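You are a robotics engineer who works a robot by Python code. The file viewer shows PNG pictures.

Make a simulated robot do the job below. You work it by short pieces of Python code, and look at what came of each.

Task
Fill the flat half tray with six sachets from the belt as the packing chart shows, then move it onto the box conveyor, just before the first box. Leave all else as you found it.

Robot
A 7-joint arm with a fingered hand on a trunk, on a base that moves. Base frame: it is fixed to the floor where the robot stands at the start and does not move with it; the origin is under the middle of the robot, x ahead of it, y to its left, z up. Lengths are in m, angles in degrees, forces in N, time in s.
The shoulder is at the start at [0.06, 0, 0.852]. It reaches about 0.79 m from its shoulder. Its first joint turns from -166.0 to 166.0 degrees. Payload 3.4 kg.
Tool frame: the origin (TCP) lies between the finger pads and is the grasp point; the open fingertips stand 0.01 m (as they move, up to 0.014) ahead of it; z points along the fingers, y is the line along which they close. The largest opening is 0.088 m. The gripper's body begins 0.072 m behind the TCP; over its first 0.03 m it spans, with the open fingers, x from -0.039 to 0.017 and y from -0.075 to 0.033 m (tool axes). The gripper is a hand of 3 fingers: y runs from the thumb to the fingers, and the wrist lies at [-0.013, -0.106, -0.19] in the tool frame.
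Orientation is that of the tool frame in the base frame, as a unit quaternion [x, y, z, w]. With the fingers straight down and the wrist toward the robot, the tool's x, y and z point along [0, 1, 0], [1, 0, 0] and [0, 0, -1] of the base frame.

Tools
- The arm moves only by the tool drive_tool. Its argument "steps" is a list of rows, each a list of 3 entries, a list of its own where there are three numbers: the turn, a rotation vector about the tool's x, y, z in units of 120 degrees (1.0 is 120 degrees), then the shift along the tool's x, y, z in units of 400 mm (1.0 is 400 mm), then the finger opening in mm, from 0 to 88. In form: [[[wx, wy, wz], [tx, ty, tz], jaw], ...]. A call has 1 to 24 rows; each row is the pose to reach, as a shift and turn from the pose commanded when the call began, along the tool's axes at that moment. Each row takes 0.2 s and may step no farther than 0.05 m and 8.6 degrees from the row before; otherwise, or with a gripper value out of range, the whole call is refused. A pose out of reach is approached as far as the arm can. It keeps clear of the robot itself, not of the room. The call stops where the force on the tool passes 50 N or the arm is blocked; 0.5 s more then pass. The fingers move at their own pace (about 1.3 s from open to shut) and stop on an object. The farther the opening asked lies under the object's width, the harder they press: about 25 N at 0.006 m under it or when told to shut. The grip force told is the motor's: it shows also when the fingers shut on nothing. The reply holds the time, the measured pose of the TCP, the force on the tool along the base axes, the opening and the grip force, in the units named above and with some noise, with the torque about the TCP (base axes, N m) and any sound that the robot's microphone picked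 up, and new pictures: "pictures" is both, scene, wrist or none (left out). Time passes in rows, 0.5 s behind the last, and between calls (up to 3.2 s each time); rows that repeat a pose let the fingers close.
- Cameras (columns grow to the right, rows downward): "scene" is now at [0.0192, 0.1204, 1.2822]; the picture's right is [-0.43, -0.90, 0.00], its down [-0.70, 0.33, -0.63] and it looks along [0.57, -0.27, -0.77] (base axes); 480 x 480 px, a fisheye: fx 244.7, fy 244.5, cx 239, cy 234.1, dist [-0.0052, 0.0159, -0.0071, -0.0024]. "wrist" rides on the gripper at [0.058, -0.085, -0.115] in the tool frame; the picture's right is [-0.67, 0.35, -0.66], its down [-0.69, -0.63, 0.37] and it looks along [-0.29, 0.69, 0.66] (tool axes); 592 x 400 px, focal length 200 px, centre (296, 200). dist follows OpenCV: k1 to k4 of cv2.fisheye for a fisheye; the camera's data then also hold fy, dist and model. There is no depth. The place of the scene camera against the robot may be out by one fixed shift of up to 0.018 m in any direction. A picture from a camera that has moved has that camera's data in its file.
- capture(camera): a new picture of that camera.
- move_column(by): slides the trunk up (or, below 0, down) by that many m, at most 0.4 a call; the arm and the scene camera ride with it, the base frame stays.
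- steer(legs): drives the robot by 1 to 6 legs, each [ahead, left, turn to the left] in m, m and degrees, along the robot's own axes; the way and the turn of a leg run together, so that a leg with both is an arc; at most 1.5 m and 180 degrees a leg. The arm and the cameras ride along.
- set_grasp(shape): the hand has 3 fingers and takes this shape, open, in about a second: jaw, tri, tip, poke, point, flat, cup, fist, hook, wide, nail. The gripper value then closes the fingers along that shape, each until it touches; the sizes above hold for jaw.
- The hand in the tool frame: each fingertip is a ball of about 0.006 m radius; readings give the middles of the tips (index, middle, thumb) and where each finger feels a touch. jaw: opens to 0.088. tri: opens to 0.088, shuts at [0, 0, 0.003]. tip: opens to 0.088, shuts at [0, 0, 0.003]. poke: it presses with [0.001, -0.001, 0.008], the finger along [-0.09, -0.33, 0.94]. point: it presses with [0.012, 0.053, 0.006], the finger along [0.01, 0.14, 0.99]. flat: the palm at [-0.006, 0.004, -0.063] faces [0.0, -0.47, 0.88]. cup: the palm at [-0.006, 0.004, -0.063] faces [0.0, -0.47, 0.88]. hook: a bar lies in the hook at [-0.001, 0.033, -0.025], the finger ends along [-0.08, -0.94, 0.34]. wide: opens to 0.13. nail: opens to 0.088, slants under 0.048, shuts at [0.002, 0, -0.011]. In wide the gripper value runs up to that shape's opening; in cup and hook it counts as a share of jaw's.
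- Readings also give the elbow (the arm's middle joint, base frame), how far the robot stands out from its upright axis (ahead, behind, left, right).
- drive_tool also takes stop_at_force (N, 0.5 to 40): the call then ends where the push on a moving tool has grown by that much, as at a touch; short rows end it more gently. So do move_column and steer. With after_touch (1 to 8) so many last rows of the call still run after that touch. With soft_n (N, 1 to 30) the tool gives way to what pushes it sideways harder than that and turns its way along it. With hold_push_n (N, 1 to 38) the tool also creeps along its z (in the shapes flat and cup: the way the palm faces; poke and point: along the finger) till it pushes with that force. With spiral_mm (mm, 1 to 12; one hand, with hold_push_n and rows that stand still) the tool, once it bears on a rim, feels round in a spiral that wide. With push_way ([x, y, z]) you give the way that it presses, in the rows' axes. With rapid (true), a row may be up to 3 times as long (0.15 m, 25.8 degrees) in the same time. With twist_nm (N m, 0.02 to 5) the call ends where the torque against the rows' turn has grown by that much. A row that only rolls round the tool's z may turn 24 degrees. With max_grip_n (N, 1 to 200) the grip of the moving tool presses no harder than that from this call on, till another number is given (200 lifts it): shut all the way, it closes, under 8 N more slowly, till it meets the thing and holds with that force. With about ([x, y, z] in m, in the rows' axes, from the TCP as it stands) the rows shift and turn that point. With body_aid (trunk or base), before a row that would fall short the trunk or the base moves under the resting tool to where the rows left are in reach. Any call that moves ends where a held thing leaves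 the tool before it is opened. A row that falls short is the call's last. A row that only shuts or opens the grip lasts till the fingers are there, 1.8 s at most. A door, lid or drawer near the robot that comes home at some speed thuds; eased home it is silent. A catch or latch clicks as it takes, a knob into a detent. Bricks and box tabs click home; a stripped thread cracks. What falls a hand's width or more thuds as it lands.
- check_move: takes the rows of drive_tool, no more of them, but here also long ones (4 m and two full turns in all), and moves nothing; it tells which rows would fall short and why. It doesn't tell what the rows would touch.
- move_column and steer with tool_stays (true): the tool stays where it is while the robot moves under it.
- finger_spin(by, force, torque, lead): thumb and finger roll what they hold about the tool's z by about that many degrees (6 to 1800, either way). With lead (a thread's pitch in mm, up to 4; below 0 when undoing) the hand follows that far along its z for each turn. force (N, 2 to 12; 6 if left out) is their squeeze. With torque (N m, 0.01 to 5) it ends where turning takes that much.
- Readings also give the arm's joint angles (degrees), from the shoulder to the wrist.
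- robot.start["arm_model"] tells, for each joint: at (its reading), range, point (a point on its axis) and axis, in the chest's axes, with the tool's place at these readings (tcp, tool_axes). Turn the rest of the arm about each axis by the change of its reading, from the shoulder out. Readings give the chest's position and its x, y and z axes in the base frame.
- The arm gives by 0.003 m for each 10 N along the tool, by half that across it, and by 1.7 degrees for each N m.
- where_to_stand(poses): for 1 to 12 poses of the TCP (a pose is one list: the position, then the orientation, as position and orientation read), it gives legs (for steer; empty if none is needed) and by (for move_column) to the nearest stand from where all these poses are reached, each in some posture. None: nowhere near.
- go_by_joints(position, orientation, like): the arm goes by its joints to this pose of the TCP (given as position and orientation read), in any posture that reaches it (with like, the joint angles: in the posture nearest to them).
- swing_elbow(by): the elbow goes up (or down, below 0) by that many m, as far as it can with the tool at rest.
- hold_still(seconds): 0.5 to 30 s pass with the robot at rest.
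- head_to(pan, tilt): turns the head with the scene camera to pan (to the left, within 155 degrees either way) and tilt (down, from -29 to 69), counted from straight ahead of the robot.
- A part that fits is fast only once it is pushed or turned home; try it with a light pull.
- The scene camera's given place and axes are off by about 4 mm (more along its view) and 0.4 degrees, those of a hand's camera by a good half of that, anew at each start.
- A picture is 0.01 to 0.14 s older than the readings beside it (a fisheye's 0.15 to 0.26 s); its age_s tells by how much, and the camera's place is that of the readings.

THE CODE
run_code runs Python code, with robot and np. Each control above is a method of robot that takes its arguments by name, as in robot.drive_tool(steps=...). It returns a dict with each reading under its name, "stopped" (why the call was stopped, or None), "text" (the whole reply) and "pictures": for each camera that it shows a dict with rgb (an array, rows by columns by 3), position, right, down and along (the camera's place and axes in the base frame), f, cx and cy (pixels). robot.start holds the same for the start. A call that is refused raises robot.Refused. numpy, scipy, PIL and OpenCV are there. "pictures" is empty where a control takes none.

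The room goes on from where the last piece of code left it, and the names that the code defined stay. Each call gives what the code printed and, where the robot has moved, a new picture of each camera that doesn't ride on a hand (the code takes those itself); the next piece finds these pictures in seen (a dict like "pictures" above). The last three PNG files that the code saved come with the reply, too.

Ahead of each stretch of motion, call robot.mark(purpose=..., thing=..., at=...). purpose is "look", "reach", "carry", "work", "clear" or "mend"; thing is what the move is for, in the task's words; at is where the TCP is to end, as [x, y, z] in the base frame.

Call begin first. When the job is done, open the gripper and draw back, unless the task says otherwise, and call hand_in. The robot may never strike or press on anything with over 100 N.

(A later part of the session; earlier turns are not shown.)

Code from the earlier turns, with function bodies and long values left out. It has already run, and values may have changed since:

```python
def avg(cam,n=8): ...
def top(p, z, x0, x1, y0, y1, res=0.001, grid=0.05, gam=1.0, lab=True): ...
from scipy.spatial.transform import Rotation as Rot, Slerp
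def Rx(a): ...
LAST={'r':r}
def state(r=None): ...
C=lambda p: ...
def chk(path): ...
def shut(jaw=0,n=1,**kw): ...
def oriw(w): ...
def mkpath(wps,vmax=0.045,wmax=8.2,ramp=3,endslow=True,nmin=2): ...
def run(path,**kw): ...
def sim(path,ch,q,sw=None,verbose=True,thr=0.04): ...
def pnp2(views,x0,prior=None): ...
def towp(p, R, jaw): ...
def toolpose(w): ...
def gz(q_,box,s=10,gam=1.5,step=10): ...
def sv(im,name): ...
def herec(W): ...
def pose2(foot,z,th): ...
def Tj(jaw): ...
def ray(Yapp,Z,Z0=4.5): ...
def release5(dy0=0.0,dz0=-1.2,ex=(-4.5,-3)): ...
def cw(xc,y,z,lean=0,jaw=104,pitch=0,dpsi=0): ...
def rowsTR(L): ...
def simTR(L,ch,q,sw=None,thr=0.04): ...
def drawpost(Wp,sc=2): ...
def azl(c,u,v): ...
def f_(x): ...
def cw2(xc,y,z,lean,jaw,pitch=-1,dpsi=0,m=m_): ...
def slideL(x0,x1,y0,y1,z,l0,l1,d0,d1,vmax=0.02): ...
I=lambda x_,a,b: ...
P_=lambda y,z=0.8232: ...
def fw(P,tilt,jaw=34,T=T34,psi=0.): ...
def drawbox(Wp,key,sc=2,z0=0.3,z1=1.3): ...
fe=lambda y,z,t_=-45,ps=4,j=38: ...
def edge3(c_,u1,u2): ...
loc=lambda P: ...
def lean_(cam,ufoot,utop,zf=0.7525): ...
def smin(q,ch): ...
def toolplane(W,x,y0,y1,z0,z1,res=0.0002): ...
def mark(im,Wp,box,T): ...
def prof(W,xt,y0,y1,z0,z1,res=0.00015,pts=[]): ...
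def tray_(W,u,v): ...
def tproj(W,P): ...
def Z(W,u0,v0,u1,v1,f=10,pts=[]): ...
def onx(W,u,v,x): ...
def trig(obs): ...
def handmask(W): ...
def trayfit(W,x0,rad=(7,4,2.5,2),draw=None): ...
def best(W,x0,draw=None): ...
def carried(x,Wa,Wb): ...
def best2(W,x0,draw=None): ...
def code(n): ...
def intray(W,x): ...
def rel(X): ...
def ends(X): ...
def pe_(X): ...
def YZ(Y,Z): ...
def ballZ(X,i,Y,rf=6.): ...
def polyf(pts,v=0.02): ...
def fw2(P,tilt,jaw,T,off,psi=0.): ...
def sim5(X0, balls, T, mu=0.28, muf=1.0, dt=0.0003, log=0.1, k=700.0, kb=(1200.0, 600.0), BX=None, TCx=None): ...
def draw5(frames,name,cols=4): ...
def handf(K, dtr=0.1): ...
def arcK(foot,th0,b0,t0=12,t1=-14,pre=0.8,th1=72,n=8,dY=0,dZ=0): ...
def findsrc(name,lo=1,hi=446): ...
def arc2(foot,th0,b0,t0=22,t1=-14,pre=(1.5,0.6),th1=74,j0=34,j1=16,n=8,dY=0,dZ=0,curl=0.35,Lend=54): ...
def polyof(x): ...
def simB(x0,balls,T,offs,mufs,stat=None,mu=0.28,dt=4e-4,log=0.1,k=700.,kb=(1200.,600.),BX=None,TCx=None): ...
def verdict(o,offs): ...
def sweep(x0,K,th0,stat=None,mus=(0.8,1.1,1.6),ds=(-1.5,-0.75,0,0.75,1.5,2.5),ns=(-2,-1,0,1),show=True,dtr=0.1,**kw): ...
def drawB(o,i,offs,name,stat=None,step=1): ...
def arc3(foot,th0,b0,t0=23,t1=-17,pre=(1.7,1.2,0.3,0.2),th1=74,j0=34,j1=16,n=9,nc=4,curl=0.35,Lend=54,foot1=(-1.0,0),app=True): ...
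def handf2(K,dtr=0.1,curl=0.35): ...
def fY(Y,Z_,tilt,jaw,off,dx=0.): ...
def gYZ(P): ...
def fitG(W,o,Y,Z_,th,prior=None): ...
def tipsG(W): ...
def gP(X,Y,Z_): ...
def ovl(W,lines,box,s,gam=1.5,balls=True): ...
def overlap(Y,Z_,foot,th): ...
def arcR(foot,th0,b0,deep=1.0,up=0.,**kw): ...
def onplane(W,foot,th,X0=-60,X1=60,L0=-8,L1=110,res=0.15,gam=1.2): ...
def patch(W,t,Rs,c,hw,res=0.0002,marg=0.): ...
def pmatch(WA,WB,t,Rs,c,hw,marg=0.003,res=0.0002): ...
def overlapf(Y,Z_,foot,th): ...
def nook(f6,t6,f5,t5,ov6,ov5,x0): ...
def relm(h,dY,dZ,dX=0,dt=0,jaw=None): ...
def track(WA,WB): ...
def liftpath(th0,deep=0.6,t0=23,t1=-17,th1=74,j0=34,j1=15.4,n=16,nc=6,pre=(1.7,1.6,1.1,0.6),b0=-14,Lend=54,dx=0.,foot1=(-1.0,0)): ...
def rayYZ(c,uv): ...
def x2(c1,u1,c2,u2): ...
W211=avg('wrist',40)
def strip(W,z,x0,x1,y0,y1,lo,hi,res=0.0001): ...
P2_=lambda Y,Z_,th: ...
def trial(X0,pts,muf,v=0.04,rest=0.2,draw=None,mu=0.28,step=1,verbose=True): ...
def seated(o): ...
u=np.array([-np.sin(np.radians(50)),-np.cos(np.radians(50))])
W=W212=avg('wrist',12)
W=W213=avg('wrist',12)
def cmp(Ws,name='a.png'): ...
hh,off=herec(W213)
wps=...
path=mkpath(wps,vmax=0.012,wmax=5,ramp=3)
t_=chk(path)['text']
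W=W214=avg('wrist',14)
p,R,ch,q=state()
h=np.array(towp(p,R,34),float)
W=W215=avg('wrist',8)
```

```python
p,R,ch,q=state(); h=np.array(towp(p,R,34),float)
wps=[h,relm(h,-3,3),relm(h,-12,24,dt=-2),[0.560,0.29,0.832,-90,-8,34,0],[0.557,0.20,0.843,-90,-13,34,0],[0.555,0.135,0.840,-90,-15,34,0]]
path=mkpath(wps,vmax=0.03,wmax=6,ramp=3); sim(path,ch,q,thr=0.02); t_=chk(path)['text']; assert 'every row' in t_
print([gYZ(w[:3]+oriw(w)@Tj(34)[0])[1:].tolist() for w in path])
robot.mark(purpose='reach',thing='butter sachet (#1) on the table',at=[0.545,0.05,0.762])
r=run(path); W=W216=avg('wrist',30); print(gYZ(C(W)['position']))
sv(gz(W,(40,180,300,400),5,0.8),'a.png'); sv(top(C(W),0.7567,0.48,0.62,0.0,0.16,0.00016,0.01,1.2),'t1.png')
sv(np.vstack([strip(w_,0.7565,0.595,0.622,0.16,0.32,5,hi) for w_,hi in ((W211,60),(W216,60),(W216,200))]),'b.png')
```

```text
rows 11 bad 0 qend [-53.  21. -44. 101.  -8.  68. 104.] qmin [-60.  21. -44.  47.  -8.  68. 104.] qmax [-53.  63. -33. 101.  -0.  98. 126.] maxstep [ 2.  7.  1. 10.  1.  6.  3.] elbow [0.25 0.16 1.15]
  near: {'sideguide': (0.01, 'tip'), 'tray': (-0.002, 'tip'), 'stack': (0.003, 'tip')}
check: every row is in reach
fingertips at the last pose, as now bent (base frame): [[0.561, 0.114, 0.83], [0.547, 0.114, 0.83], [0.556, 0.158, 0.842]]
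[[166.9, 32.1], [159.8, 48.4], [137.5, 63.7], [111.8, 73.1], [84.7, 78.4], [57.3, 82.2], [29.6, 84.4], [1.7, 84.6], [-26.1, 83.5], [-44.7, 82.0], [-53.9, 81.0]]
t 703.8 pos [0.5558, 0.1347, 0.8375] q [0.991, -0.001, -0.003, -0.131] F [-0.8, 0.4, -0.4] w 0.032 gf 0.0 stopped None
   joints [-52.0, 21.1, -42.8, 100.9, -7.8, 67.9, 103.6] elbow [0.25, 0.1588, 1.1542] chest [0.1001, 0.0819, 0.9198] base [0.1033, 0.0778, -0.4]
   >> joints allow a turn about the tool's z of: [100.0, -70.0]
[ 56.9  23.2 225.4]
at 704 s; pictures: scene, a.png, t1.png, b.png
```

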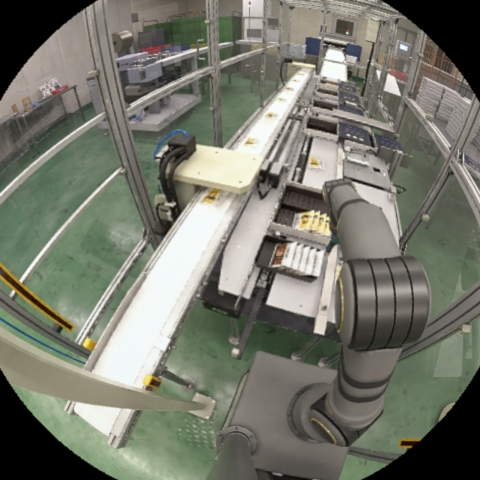

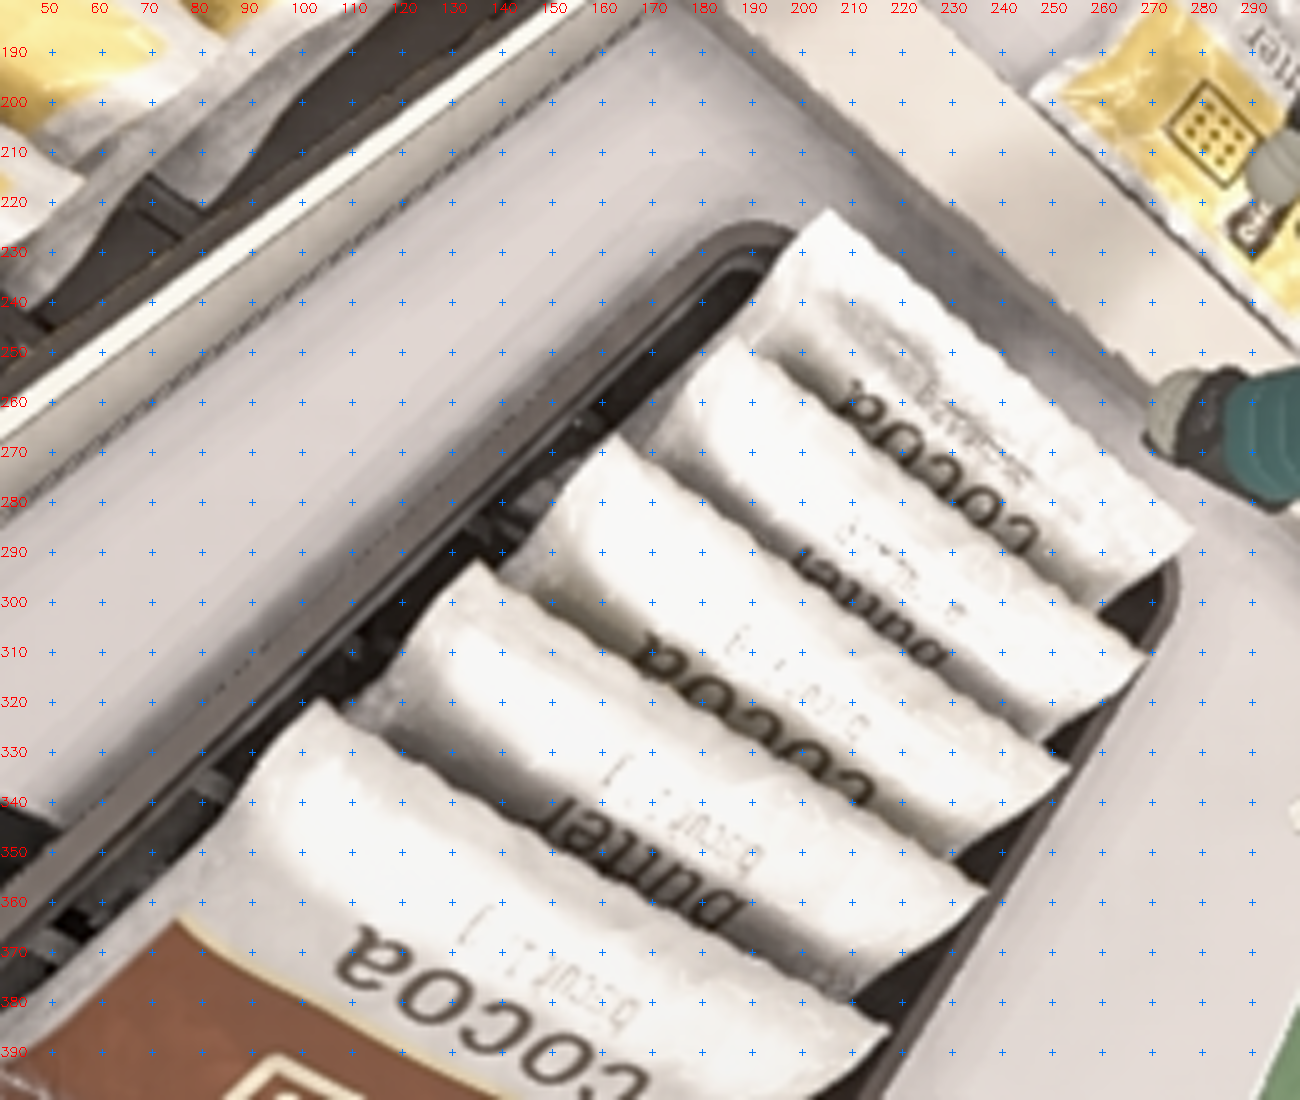

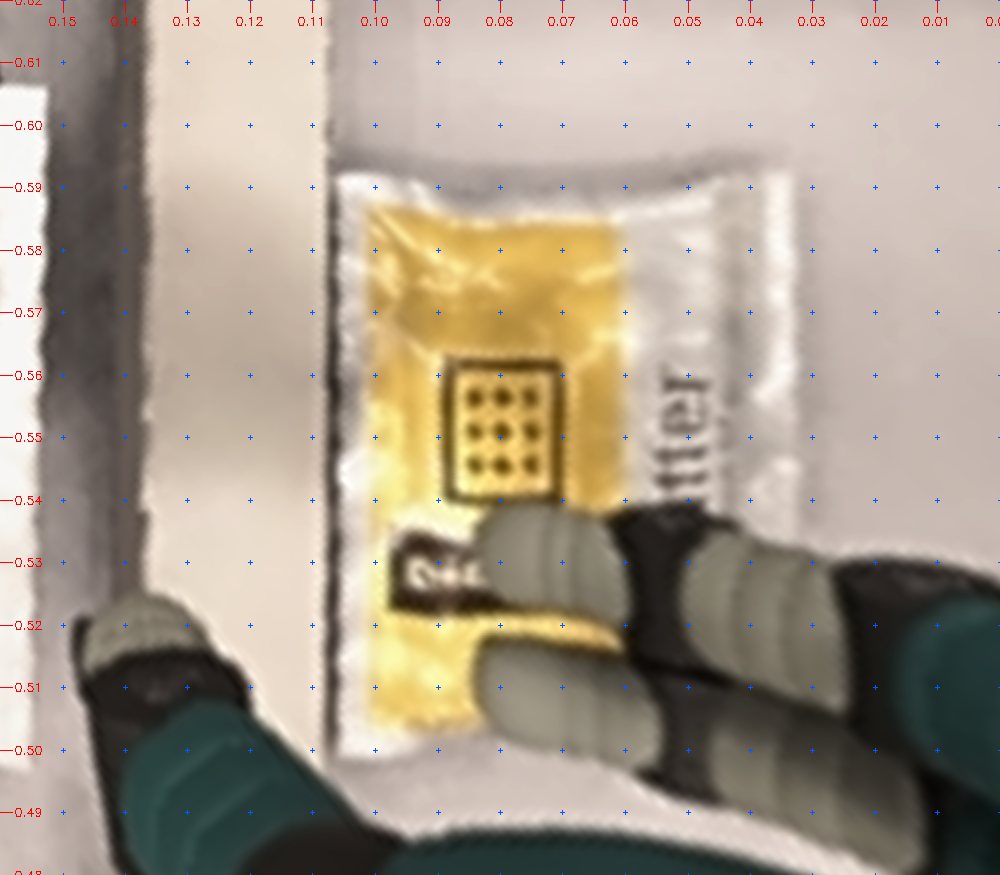

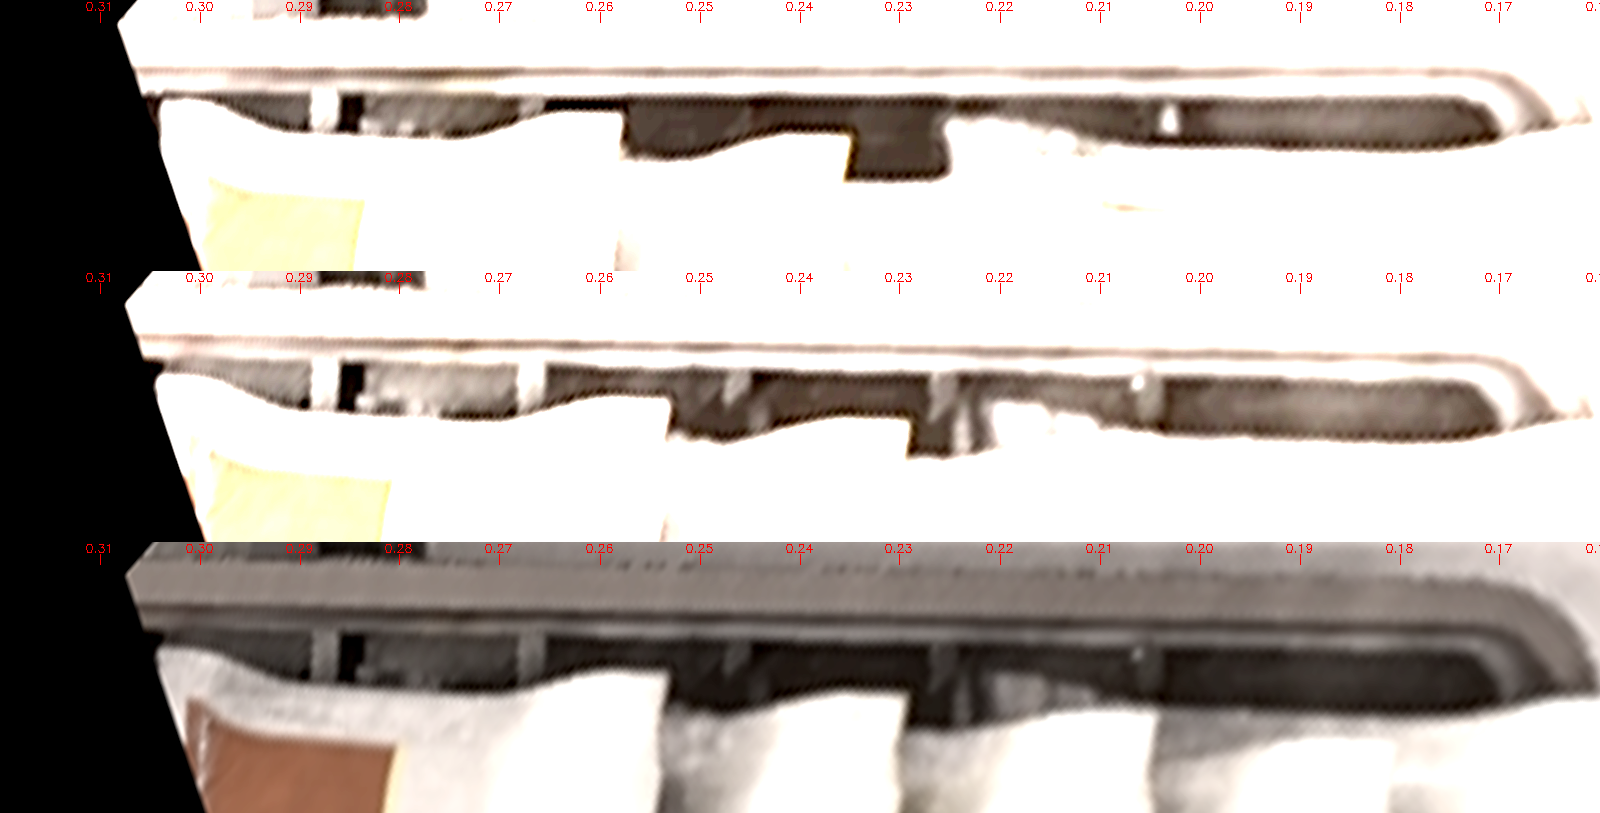

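```python
c=C(W216)
for nm,a,b in (('#2',(205.2,220.8),(278.4,285.4)),('#3',(186.4,246.4),(269.4,311.4)),('#4',(162.2,266.2),(254.0,333.0)),('#5',(135.0,291.2),(237.6,357.6)),('#6',(103.4,318.8),(218.0,385.4))):
    e=gYZ(edge3(c,a,b)); th=np.arcsin((e[2]-2.6)/72); print(nm,e,'lean',round(np.degrees(th),1),'foot Y',round(e[1]+72*np.cos(th),1))
# table model: y in mm, height+2
BXT=np.array([[114-87.5,142-87.5,-20,24],[-300,300,-50,0]])*1e-3; TCT=np.array([[114-87.5,24]])*1e-3
x1=np.array(pose2(105.5-87.5,5.65,0.0))
def thumbfix(yt,zt,zf,j):
    d=j+13; tl=-np.degrees(np.arcsin((zt-zf)/d)); return [yt-d*np.cos(np.radians(tl)),zf+2,tl,j]
def rockK(yt=98.5):
    K=[thumbfix(yt,18,12,63),thumbfix(yt,14.5,9,63),thumbfix(yt,12,7,63),thumbfix(yt,12,7,57),thumbfix(yt,12,7,51),thumbfix(yt,12,7.5,45)]
    K+=[[46,12.5,-9,45],[51,17,-16,45],[56,22,-23,45],[61,26,-30,45],[65,28.5,-36,45]]
    return np.array(K)
K=rockK(); print(K.round(1)); f,T=handf2(K,0.12)
G=[(m_,dy,dz) for m_ in (0.3,0.6,1.2) for dz in (-1,0,1.5,2.5) for dy in (-3,-1.5,0,1.5,3)]; offs=[g_[1:] for g_ in G]
o=simB(x1,f,T+0.2,offs,[g_[0] for g_ in G],None,BX=BXT,TCx=TCT); v=verdict(o,offs); Fm=o[-1][3]
for i in range(0,len(G),5): print(G[i][0],'dz',G[i][2],' '.join('%4s/%.1f'%(v[i+j],Fm[i+j]) for j in range(5)))
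BOX=np.vstack([BXT[:1]]*8); drawB(o,G.index((0.3,0,0)),offs,'a.png'); print(pe_(o[-1][1][[G.index((0.3,0,0)),G.index((1.2,0,0))]]))
```

```text
#2 [ 0.2 -8.  37.4] lean 28.9 foot Y 55.0
#3 [-3.  16.  42.8] lean 33.9 foot Y 75.7
#4 [-0.3 36.  43.6] lean 34.7 foot Y 95.2
#5 [ 1.  56.2 43.8] lean 34.9 foot Y 115.2
#6 [ 2.9 76.2 43.6] lean 34.7 foot Y 135.4
[[ 22.7  14.   -4.5  63. ]
 [ 22.7  11.   -4.2  63. ]
 [ 22.7   9.   -3.8  63. ]
 [ 28.7   9.   -4.1  57. ]
 [ 34.7   9.   -4.5  51. ]
 [ 40.7   9.5  -4.4  45. ]
 [ 46.   12.5  -9.   45. ]
 [ 51.   17.  -16.   45. ]
 [ 56.   22.  -23.   45. ]
 [ 61.   26.  -30.   45. ]
 [ 65.   28.5 -36.   45. ]]
0.3 dz -1   ok/1.5   ok/1.2   ok/1.0   ok/0.8   ok/0.6
0.3 dz 0   ok/1.0   ok/0.8   ok/0.7   ok/0.5   ok/0.2
0.3 dz 1.5   ok/1.9   ok/2.8 miss/3.9 OVER/7.3 miss/4.4
0.3 dz 2.5   ok/7.2 miss/3.4 miss/1.9 miss/1.5 miss/1.8
0.6 dz -1   ok/1.4   ok/1.2   ok/1.0   ok/0.8   ok/0.5
0.6 dz 0   ok/1.0   ok/0.8   ok/0.6   ok/0.5   ok/1.3
0.6 dz 1.5   ok/3.0   ok/3.4   ok/4.1 miss/7.2 miss/4.4
0.6 dz 2.5   ok/7.2 miss/4.0 miss/3.5 miss/2.5 miss/2.3
1.2 dz -1   ok/1.6   ok/1.3   ok/1.0   ok/0.8   ok/0.5
1.2 dz 0   ok/2.7   ok/2.3   ok/2.2   ok/2.7   ok/3.4
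1.2 dz 1.5   ok/3.8   ok/4.0 OVER/5.1 miss/7.3 miss/4.9
1.2 dz 2.5 miss/7.2 miss/4.5 miss/4.3 miss/3.9 miss/3.7
[((113.6, 2.5), (58.2, 48.4)), ((113.6, 2.4), (58.2, 48.4))]
at 704 s; pictures: a.png
```

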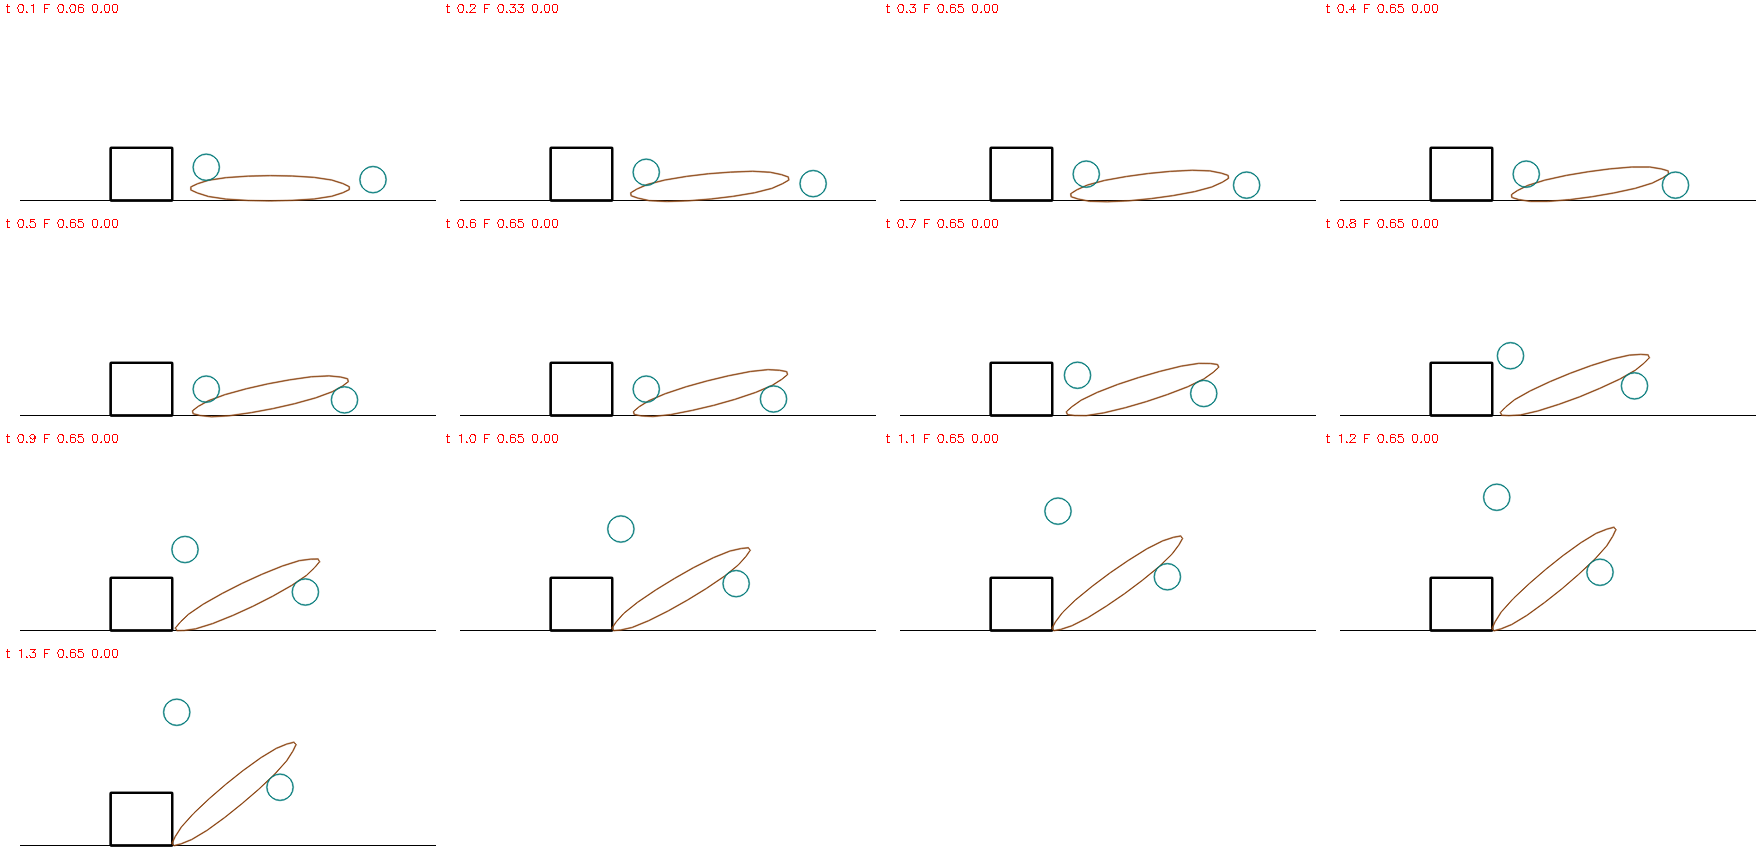

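```python
def tw(yt,zt,zf,j,off,x=0.5455,T=None):
    T=Tj(j) if T is None else np.array(T); F=0.5*(T[0]+T[1]); dv=T[2]-F; d=np.hypot(dv[1],dv[2])*1e3
    tl=-np.degrees(np.arcsin((zt-zf)/d))+np.degrees(np.arctan2(-dv[2],-dv[1])); w=np.array([0,0,0,-90,tl,j,0.],float)
    w[:3]=np.array([x,yt*1e-3,0.750+zt*1e-3])+off-oriw(w)@T[2]; return w
def tipsT(W):
    pt,Rt=toolpose(W); T=np.array([(pt+Rt@t_-[0,0,0.75])*1e3 for t_ in np.array(LAST['r']['fingertips'])]); print('tips',T.round(1).tolist()); return T
p,R,ch,q=state(); h=np.array(towp(p,R,34),float); hh,off=herec(W216); print(off)
wps=[h,tw(112,62,50,54,off,0.549),tw(99,36,31,63,off),tw(98,25,20.5,63,off)]
path=mkpath(wps,vmax=0.02,wmax=5,ramp=3); sim(path,ch,q,thr=0.03); t_=chk(path)['text']; assert 'every row' in t_; print(path[-1].round(4))
r=run(path); W=W217=avg('wrist',12); tipsT(W); print(r['fingertips'],herec(W)[1])
sv(gz(W,(190,150,360,330),6,1.3),'a.png'); sv(top(C(W),0.756,0.48,0.61,0.0,0.15,0.00016,0.01,1.2),'t1.png')
```

```text
[-0.     -0.0004 -0.002 ]
 rows 8 bad 0 qend [-52.  29. -47. 111. -17.  55. 108.] qmin [-52.  21. -47. 101. -17.  55. 102.] qmax [-50.  29. -43. 111.  -8.  68. 108.] maxstep [1. 3. 1. 2. 3. 2. 3.] elbow [0.27 0.18 1.14]
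  near: {'table': (0.011, 'tip'), 'rail': (0.011, 'thumb'), 'stack': (0.029, 'thumb')}
check: every row is in reach
fingertips at the last pose, as now bent (base frame): [[0.551, 0.037, 0.77], [0.537, 0.037, 0.77], [0.545, 0.083, 0.772]]
[  0.5455   0.0589   0.773  -90.      -2.3274  63.       0.    ]
t 706.1 pos [0.5463, 0.06, 0.7748] q [1.0, -0.001, 0.0, -0.021] F [1.4, -0.1, 0.4] w 0.0645 gf 0.1 stopped None
   joints [-53.0, 29.7, -48.1, 110.8, -15.5, 54.5, 107.6] elbow [0.2694, 0.1855, 1.1391] chest [0.1003, 0.0812, 0.9217] base [0.1033, 0.0778, -0.4]
   >> joints allow a turn about the tool's z of: [120.0, -70.0]
tips [[550.0, 22.1, 19.3], [534.8, 22.0, 18.4], [544.3, 96.7, 23.5]]
[[0.0053, 0.0369, 0.0036], [-0.0099, 0.037, 0.0045], [-0.0005, -0.0378, 0.0026]] [0.0016 0.0012 0.0003]
at 706 s; pictures: scene, a.png, t1.png
```

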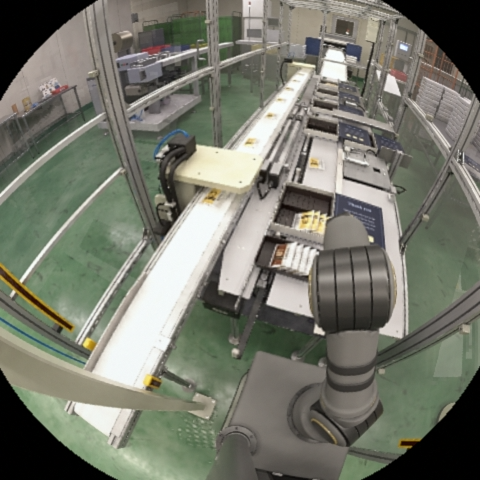

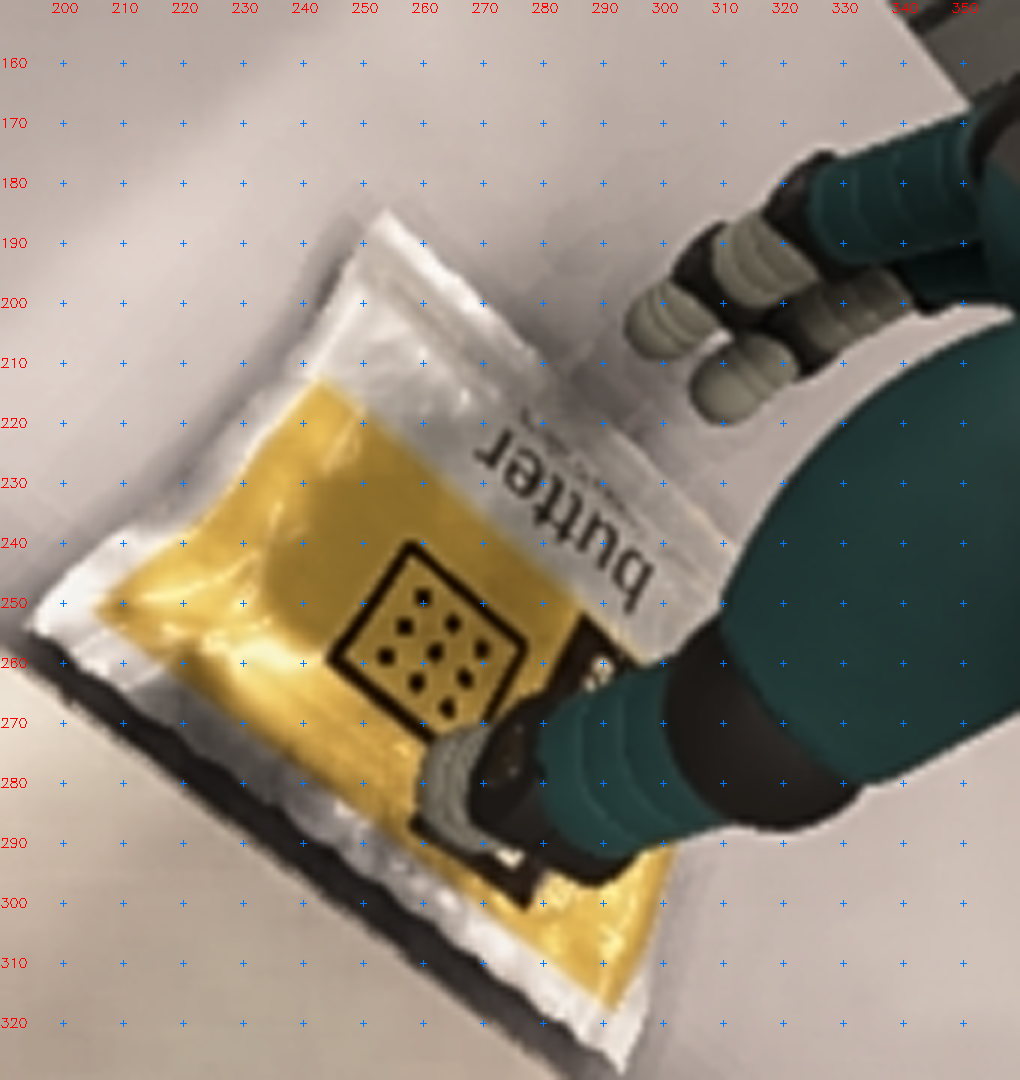

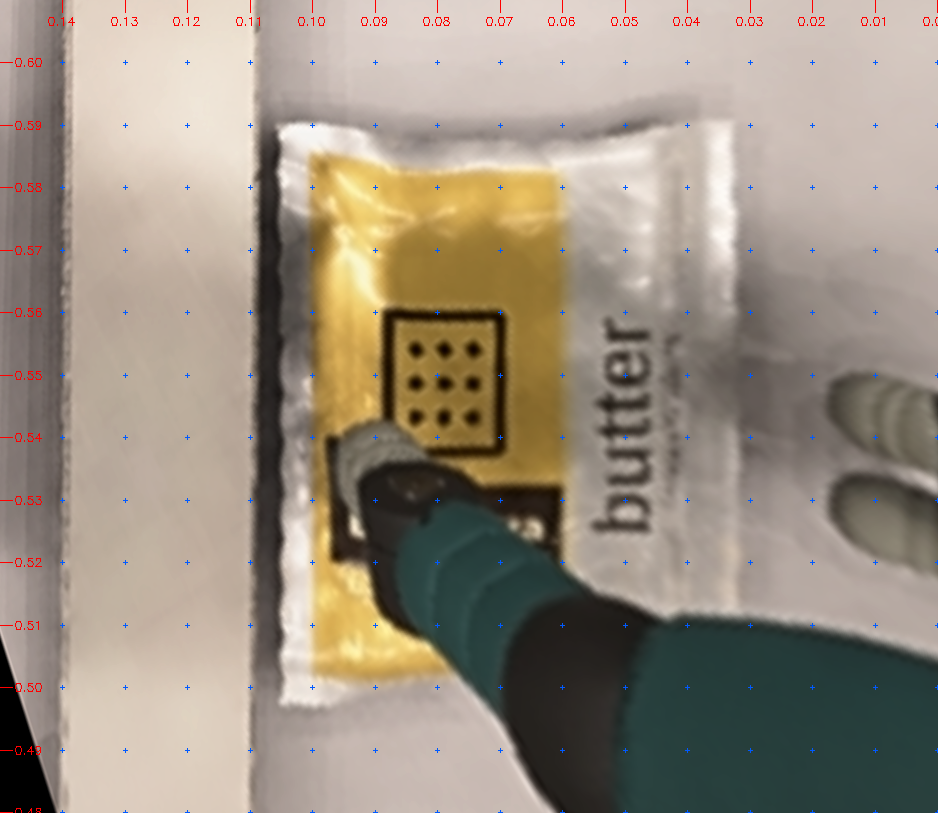

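```python
p,R,ch,q=state(); h=np.array(towp(p,R,63),float)
r=run([relm(h,0.6*s_,-11.8*s_,-0.3*s_) for s_ in (0.3,0.6,0.85,1)]); W=W218=avg('wrist',12); tipsT(W); print(r['fingertips'])
sv(gz(W,(190,150,360,330),6,1.3),'a.png'); sv(top(C(W),0.756,0.48,0.61,0.0,0.15,0.00016,0.01,1.2),'t1.png')
```

```text
t 707.3 pos [0.5449, 0.0606, 0.7633] q [1.0, 0.0, 0.0, -0.021] F [-0.4, 1.1, 1.6] w 0.0651 gf 0.0 stopped None
   joints [-52.4, 31.2, -47.2, 111.1, -14.7, 53.0, 107.9] elbow [0.2763, 0.1862, 1.1339] chest [0.1002, 0.0812, 0.9217] base [0.1033, 0.0778, -0.4]
   >> touch: [-, -, [0.0002, -0.0362, 0.0073]]
   >> joints allow a turn about the tool's z of: [120.0, -70.0]
tips [[551.5, 23.6, 9.6], [536.3, 23.5, 8.7], [546.5, 100.4, 13.5]]
[[0.0053, 0.0369, 0.0036], [-0.0099, 0.037, 0.0045], [0.0004, -0.04, 0.003]]
at 707 s; pictures: scene, a.png, t1.png
```

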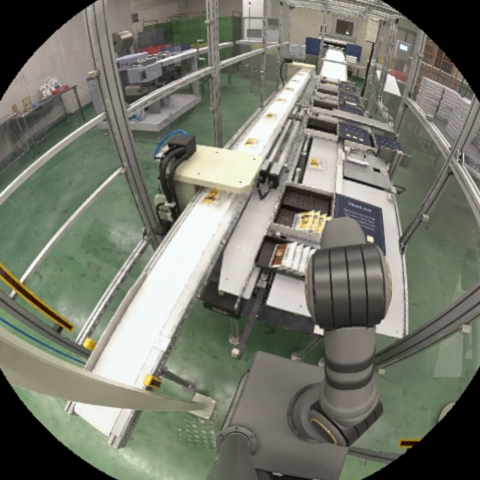

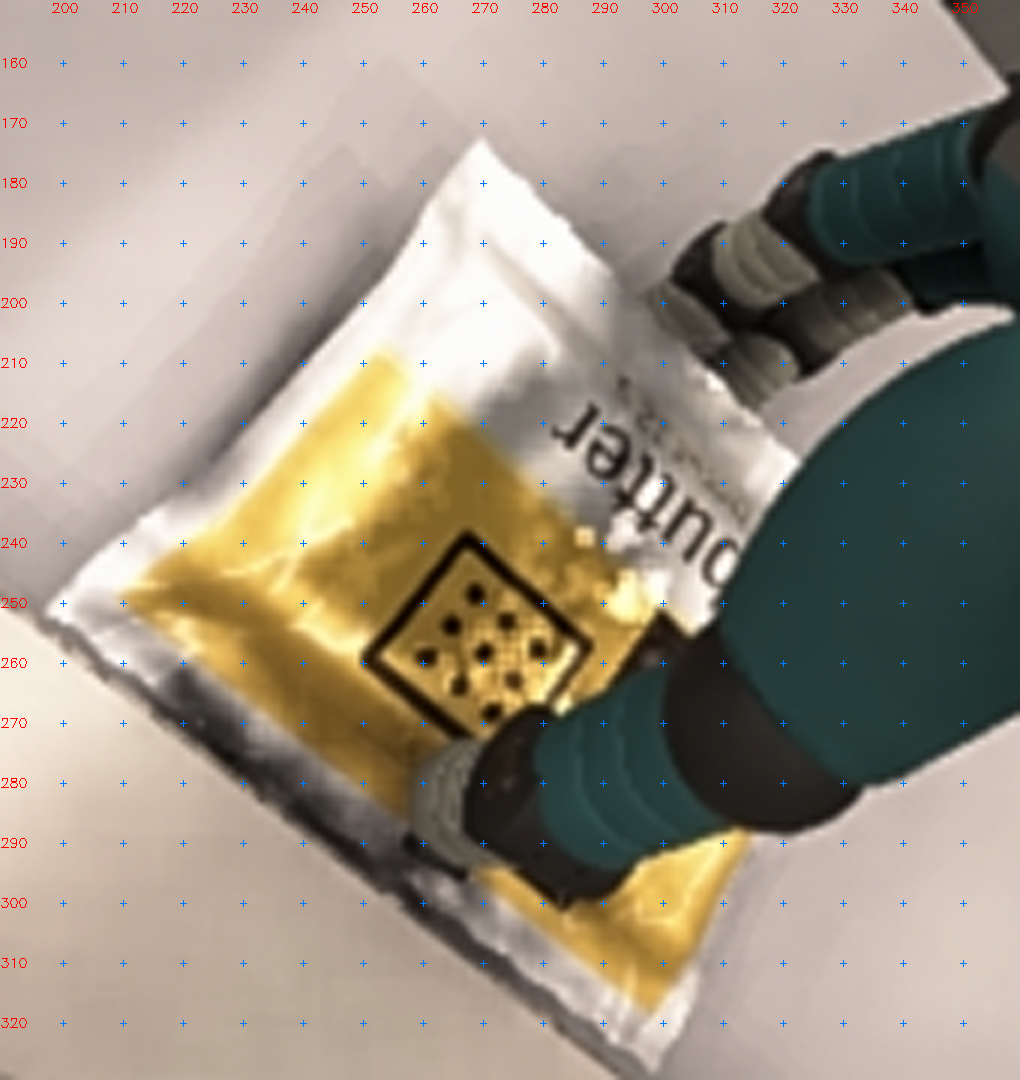

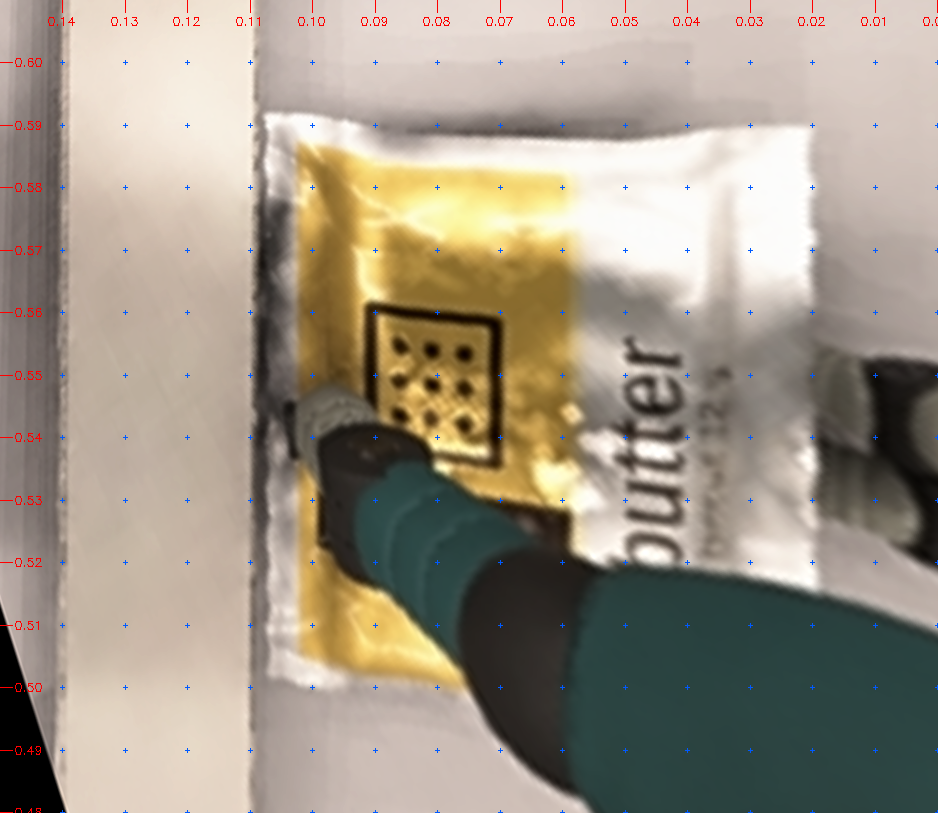

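```python
p,R,ch,q=state(); hh,off=herec(W218); print(off)
def fT(y,z,tilt,jaw,off,x=0.5428): return fw2([x,y*1e-3,0.750+z*1e-3],tilt,jaw,Tj(jaw),off)
KK=[(27.5,9.2,-2.5,59),(32.5,9.2,-2.7,54),(37.5,9.3,-3,49),(42,9.8,-4.5,45),(46,11.8,-9,45),(49.5,14.6,-14,45),(53,17.6,-19,41),(56,20.4,-24,37),(59,23,-29,33),(61.5,25.4,-33.5,29),(64,27.7,-38,25),(66,29.8,-42,21),(67.5,31.5,-45,17.5)]
path=np.array([fT(*k,off,x=0.5439-0.0011*min(1,i/6)) for i,k in enumerate(KK)]); print(fT(23.5,9.15,-2.4,63,off,0.5439).round(4),p); sim(path,ch,q,thr=0.03); t_=chk(path)['text']; assert 'every row' in t_
print([(((w[:3]-off+oriw(w)@Tj(w[5])[2])-[0,0,0.75])*1e3)[1:].round(1).tolist() for w in path])
r=run(path); W=W219=avg('wrist',10); tipsT(W); print(r['fingertips'])
sv(gz(W,(190,150,370,320),6,1.3),'a.png')
```

```text
[-0.0012  0.0003 -0.0015]
[  0.5444   0.0607   0.7622 -90.      -2.4     63.       0.    ] [0.5449 0.0606 0.7633]
 rows 13 bad 0 qend [-23.  20. -36. 111.  23.  57.  64.] qmin [-53.  19. -47. 111. -15.  52.  64.] qmax [-23.  31. -36. 112.  23.  57. 109.] maxstep [4. 3. 1. 0. 5. 1. 6.] elbow [0.27 0.11 1.16]
  near: {'table': (0.001, 'tip'), 'rail': (0.003, 'thumb')}
check: every row is in reach
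fingertips at the last pose, as now bent (base frame): [[0.549, 0.053, 0.763], [0.534, 0.053, 0.763], [0.543, 0.106, 0.818]]
[[99.3, 13.6], [99.3, 13.4], [99.3, 13.3], [99.7, 14.9], [103.1, 21.4], [105.5, 29.2], [103.8, 35.5], [101.5, 40.9], [99.1, 45.2], [96.5, 48.4], [94.0, 51.0], [91.3, 52.5], [89.2, 53.1]]
t 711.3 pos [0.543, 0.0769, 0.7922] q [0.925, 0.001, 0.002, -0.381] F [0.2, 0.0, -0.5] w 0.0181 gf 0.0 stopped None
   joints [-21.7, 19.5, -35.2, 111.0, 22.8, 56.5, 64.5] elbow [0.2737, 0.1017, 1.1612] chest [0.1003, 0.0809, 0.9217] base [0.1033, 0.0778, -0.4]
   >> joints allow a turn about the tool's z of: [120.0, -280.0]
tips [[547.4, 68.0, 30.4], [533.6, 68.2, 30.8], [542.0, 89.4, 52.4]]
[[0.005, 0.0153, 0.0029], [-0.0088, 0.0149, 0.0027], [-0.0003, -0.0154, 0.0024]]
at 711 s; pictures: scene, a.png
```

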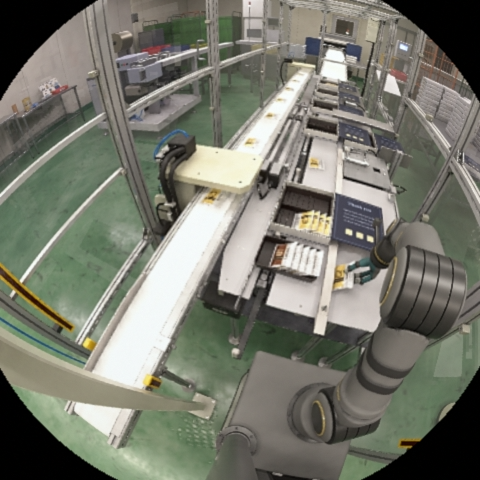

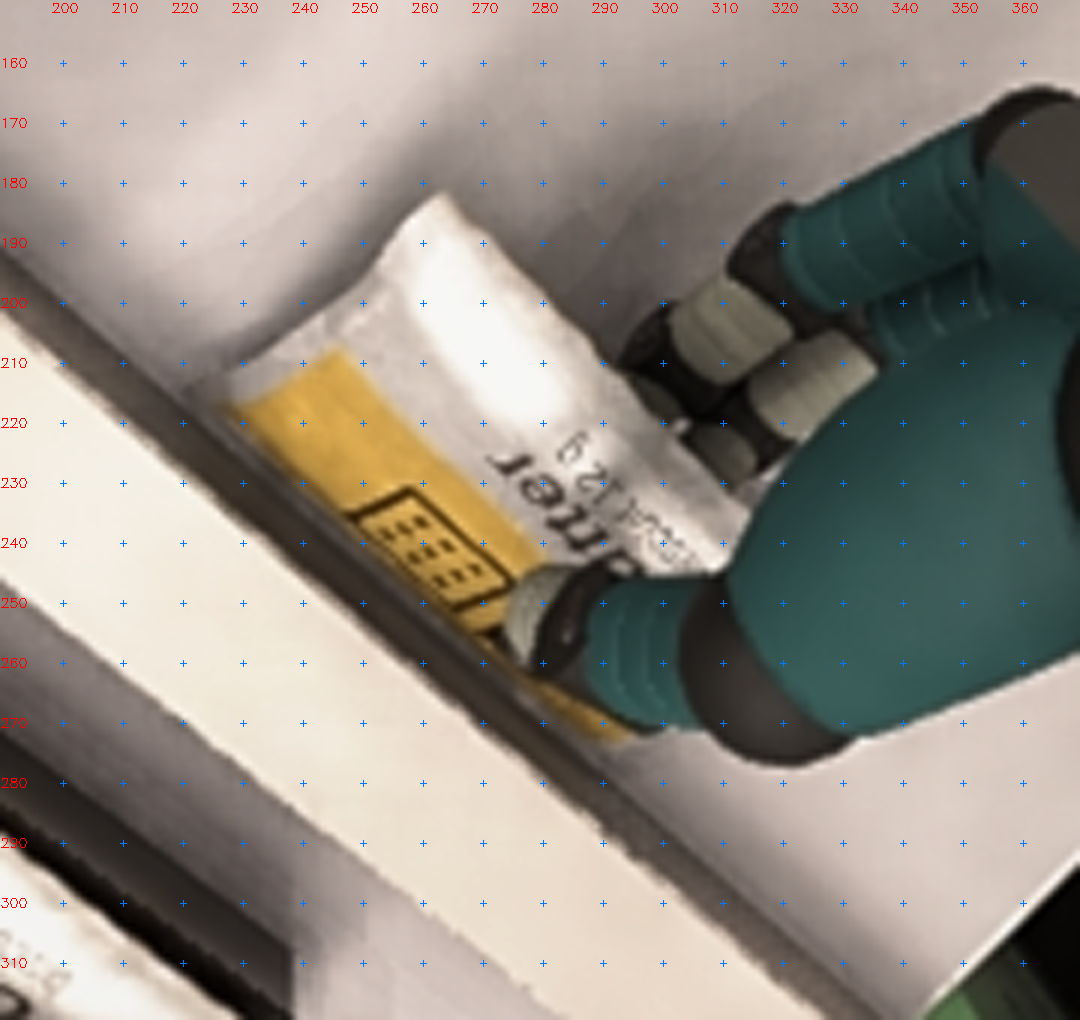

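```python
o={'c3':(263.2,181.0),'l2':(257.4,230.2),'l3':(275.6,247.2),'l4':(266.0,252.6),'l1':(247.6,235.0),'y4':(246.2,207.6),'y3':(226.6,216.6)}
tE,RE=pnp2([(C(W),o,1)],np.r_[0.543,0.09,0.775,Rot.from_matrix(Rx(-42)).as_rotvec()]); print(tE.round(4),Rot.from_matrix(RE).as_euler('xyz',degrees=True).round(1),'foot',(tE+RE@[0,0.036,0]).round(4),'top',(tE+RE@[0,-0.036,0]).round(4))
pt,Rt=toolpose(W); print('centre in tool',(Rt.T@(tE-pt)).round(4)); T=tipsT(W); print([ (RE.T@((t_*1e-3+[0,0,0.75])-tE)*1e3).round(1).tolist() for t_ in T])
c=C(W); print(c['position'])
for nm,uv in (('rail top -y',(240,239.5)),('rail low',(240,232.0)),('rail top -y2',(300,289.5)),('rail low2',(300,281))):
    d=ray(c,*uv); print(nm,[(y,round(float(c['position'][2]+d[2]*(y-c['position'][1])/d[1]),4)) for y in (0.112,0.114,0.116)])
sv(gz(W,(200,195,310,285),10,0.7),'a.png')
```

```text
res [-0.8  0.1  0.7  0.2  0.4  0.3 -1.7 -0.8  0.1  0.9  1.1 -0.6 -0.2 -0.1]
[0.542  0.088  0.7764] [-44.8   2.1  -1.9] foot [0.5419 0.1135 0.7511] top [0.5421 0.0624 0.8018]
centre in tool [-0.0005  0.004   0.0198]
tips [[547.4, 68.0, 30.4], [533.6, 68.2, 30.8], [542.0, 89.4, 52.4]]
[[6.0, -17.0, -10.9], [-7.8, -17.1, -11.3], [-1.0, -17.3, 19.5]]
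[0.6024 0.0566 0.9393]
rail top -y [(0.112, 0.7693), (0.114, 0.7631), (0.116, 0.757)]
rail low [(0.112, 0.7528), (0.114, 0.7461), (0.116, 0.7394)]
rail top -y2 [(0.112, 0.7666), (0.114, 0.7603), (0.116, 0.7541)]
rail low2 [(0.112, 0.7444), (0.114, 0.7374), (0.116, 0.7303)]
at 711 s; pictures: a.png
```

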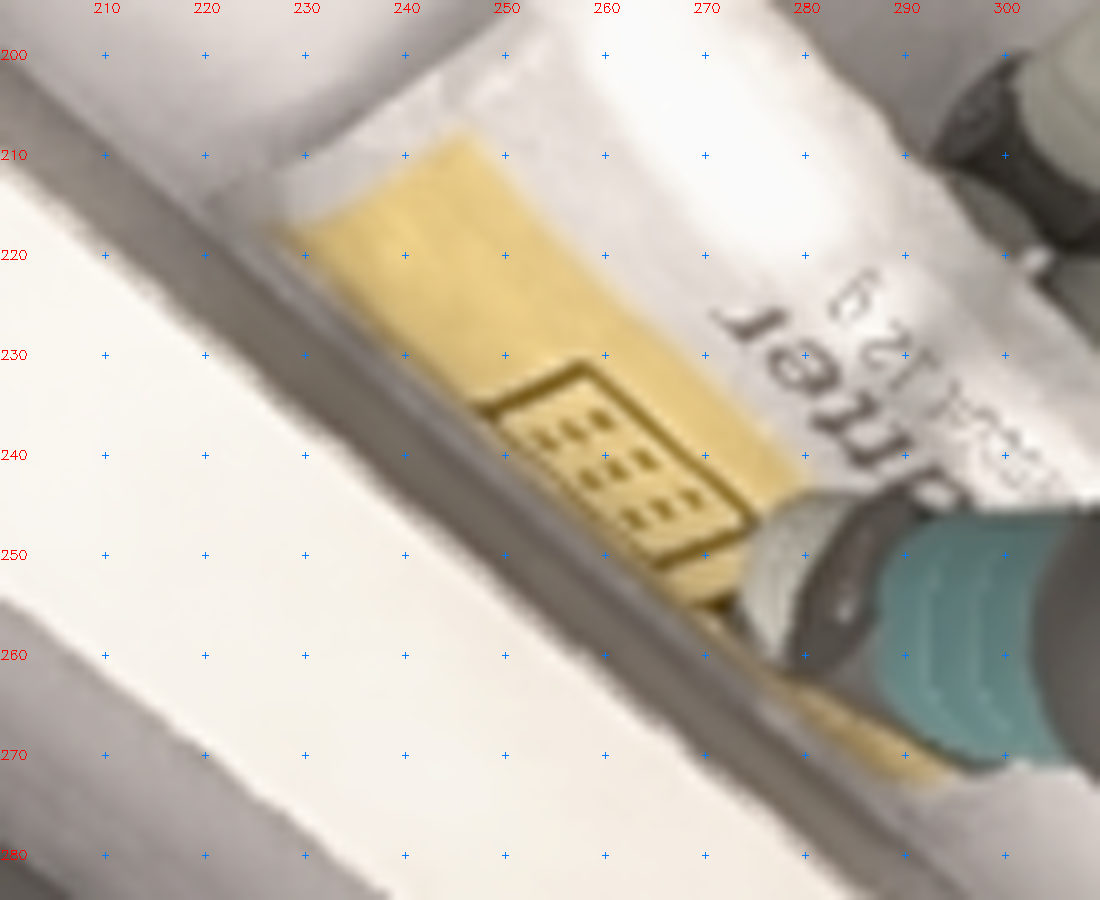

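```python
p,R,ch,q=state(); h=np.array(towp(p,R,17.5),float); h[:3]+=R@[0,0.0025,-0.0025]
r=run([h]); r=shut(0,1,max_grip_n=3.2)
W=W220=avg('wrist',10); sv(gz(W,(200,165,355,305),7,1.1),'a.png')
```

```text
t 712.0 pos [0.5448, 0.0737, 0.7921] q [0.925, 0.001, 0.002, -0.381] F [-0.2, 0.1, -0.2] w 0.0184 gf 0.2 stopped None
   joints [-21.2, 19.9, -35.2, 110.6, 23.0, 56.7, 63.9] elbow [0.2757, 0.1024, 1.1591] chest [0.1004, 0.0809, 0.9217] base [0.1033, 0.0778, -0.4]
   >> joints allow a turn about the tool's z of: [120.0, -270.0]
t 713.3 pos [0.5448, 0.0734, 0.7921] q [0.925, 0.0, 0.003, -0.381] F [0.5, 0.7, 0.7] w 0.0073 gf 3.6 stopped None
   joints [-21.2, 19.9, -35.2, 110.6, 23.0, 56.7, 63.9] elbow [0.2757, 0.1024, 1.1591] chest [0.1003, 0.0809, 0.9217] base [0.1033, 0.0778, -0.4]
   >> mean force: [0.04, -0.16, 0.23]
   >> touch: [[0.0034, 0.0047, 0.0043], [-0.0099, 0.0033, 0.0033], [0.0003, -0.0058, 0.0014]]
   >> joints allow a turn about the tool's z of: [120.0, -270.0]
   tips [[0.0041, 0.0084, 0.0044], [-0.0108, 0.0084, 0.0032], [-0.0003, -0.012, 0.0017]]
at 713 s; pictures: scene, a.png
```

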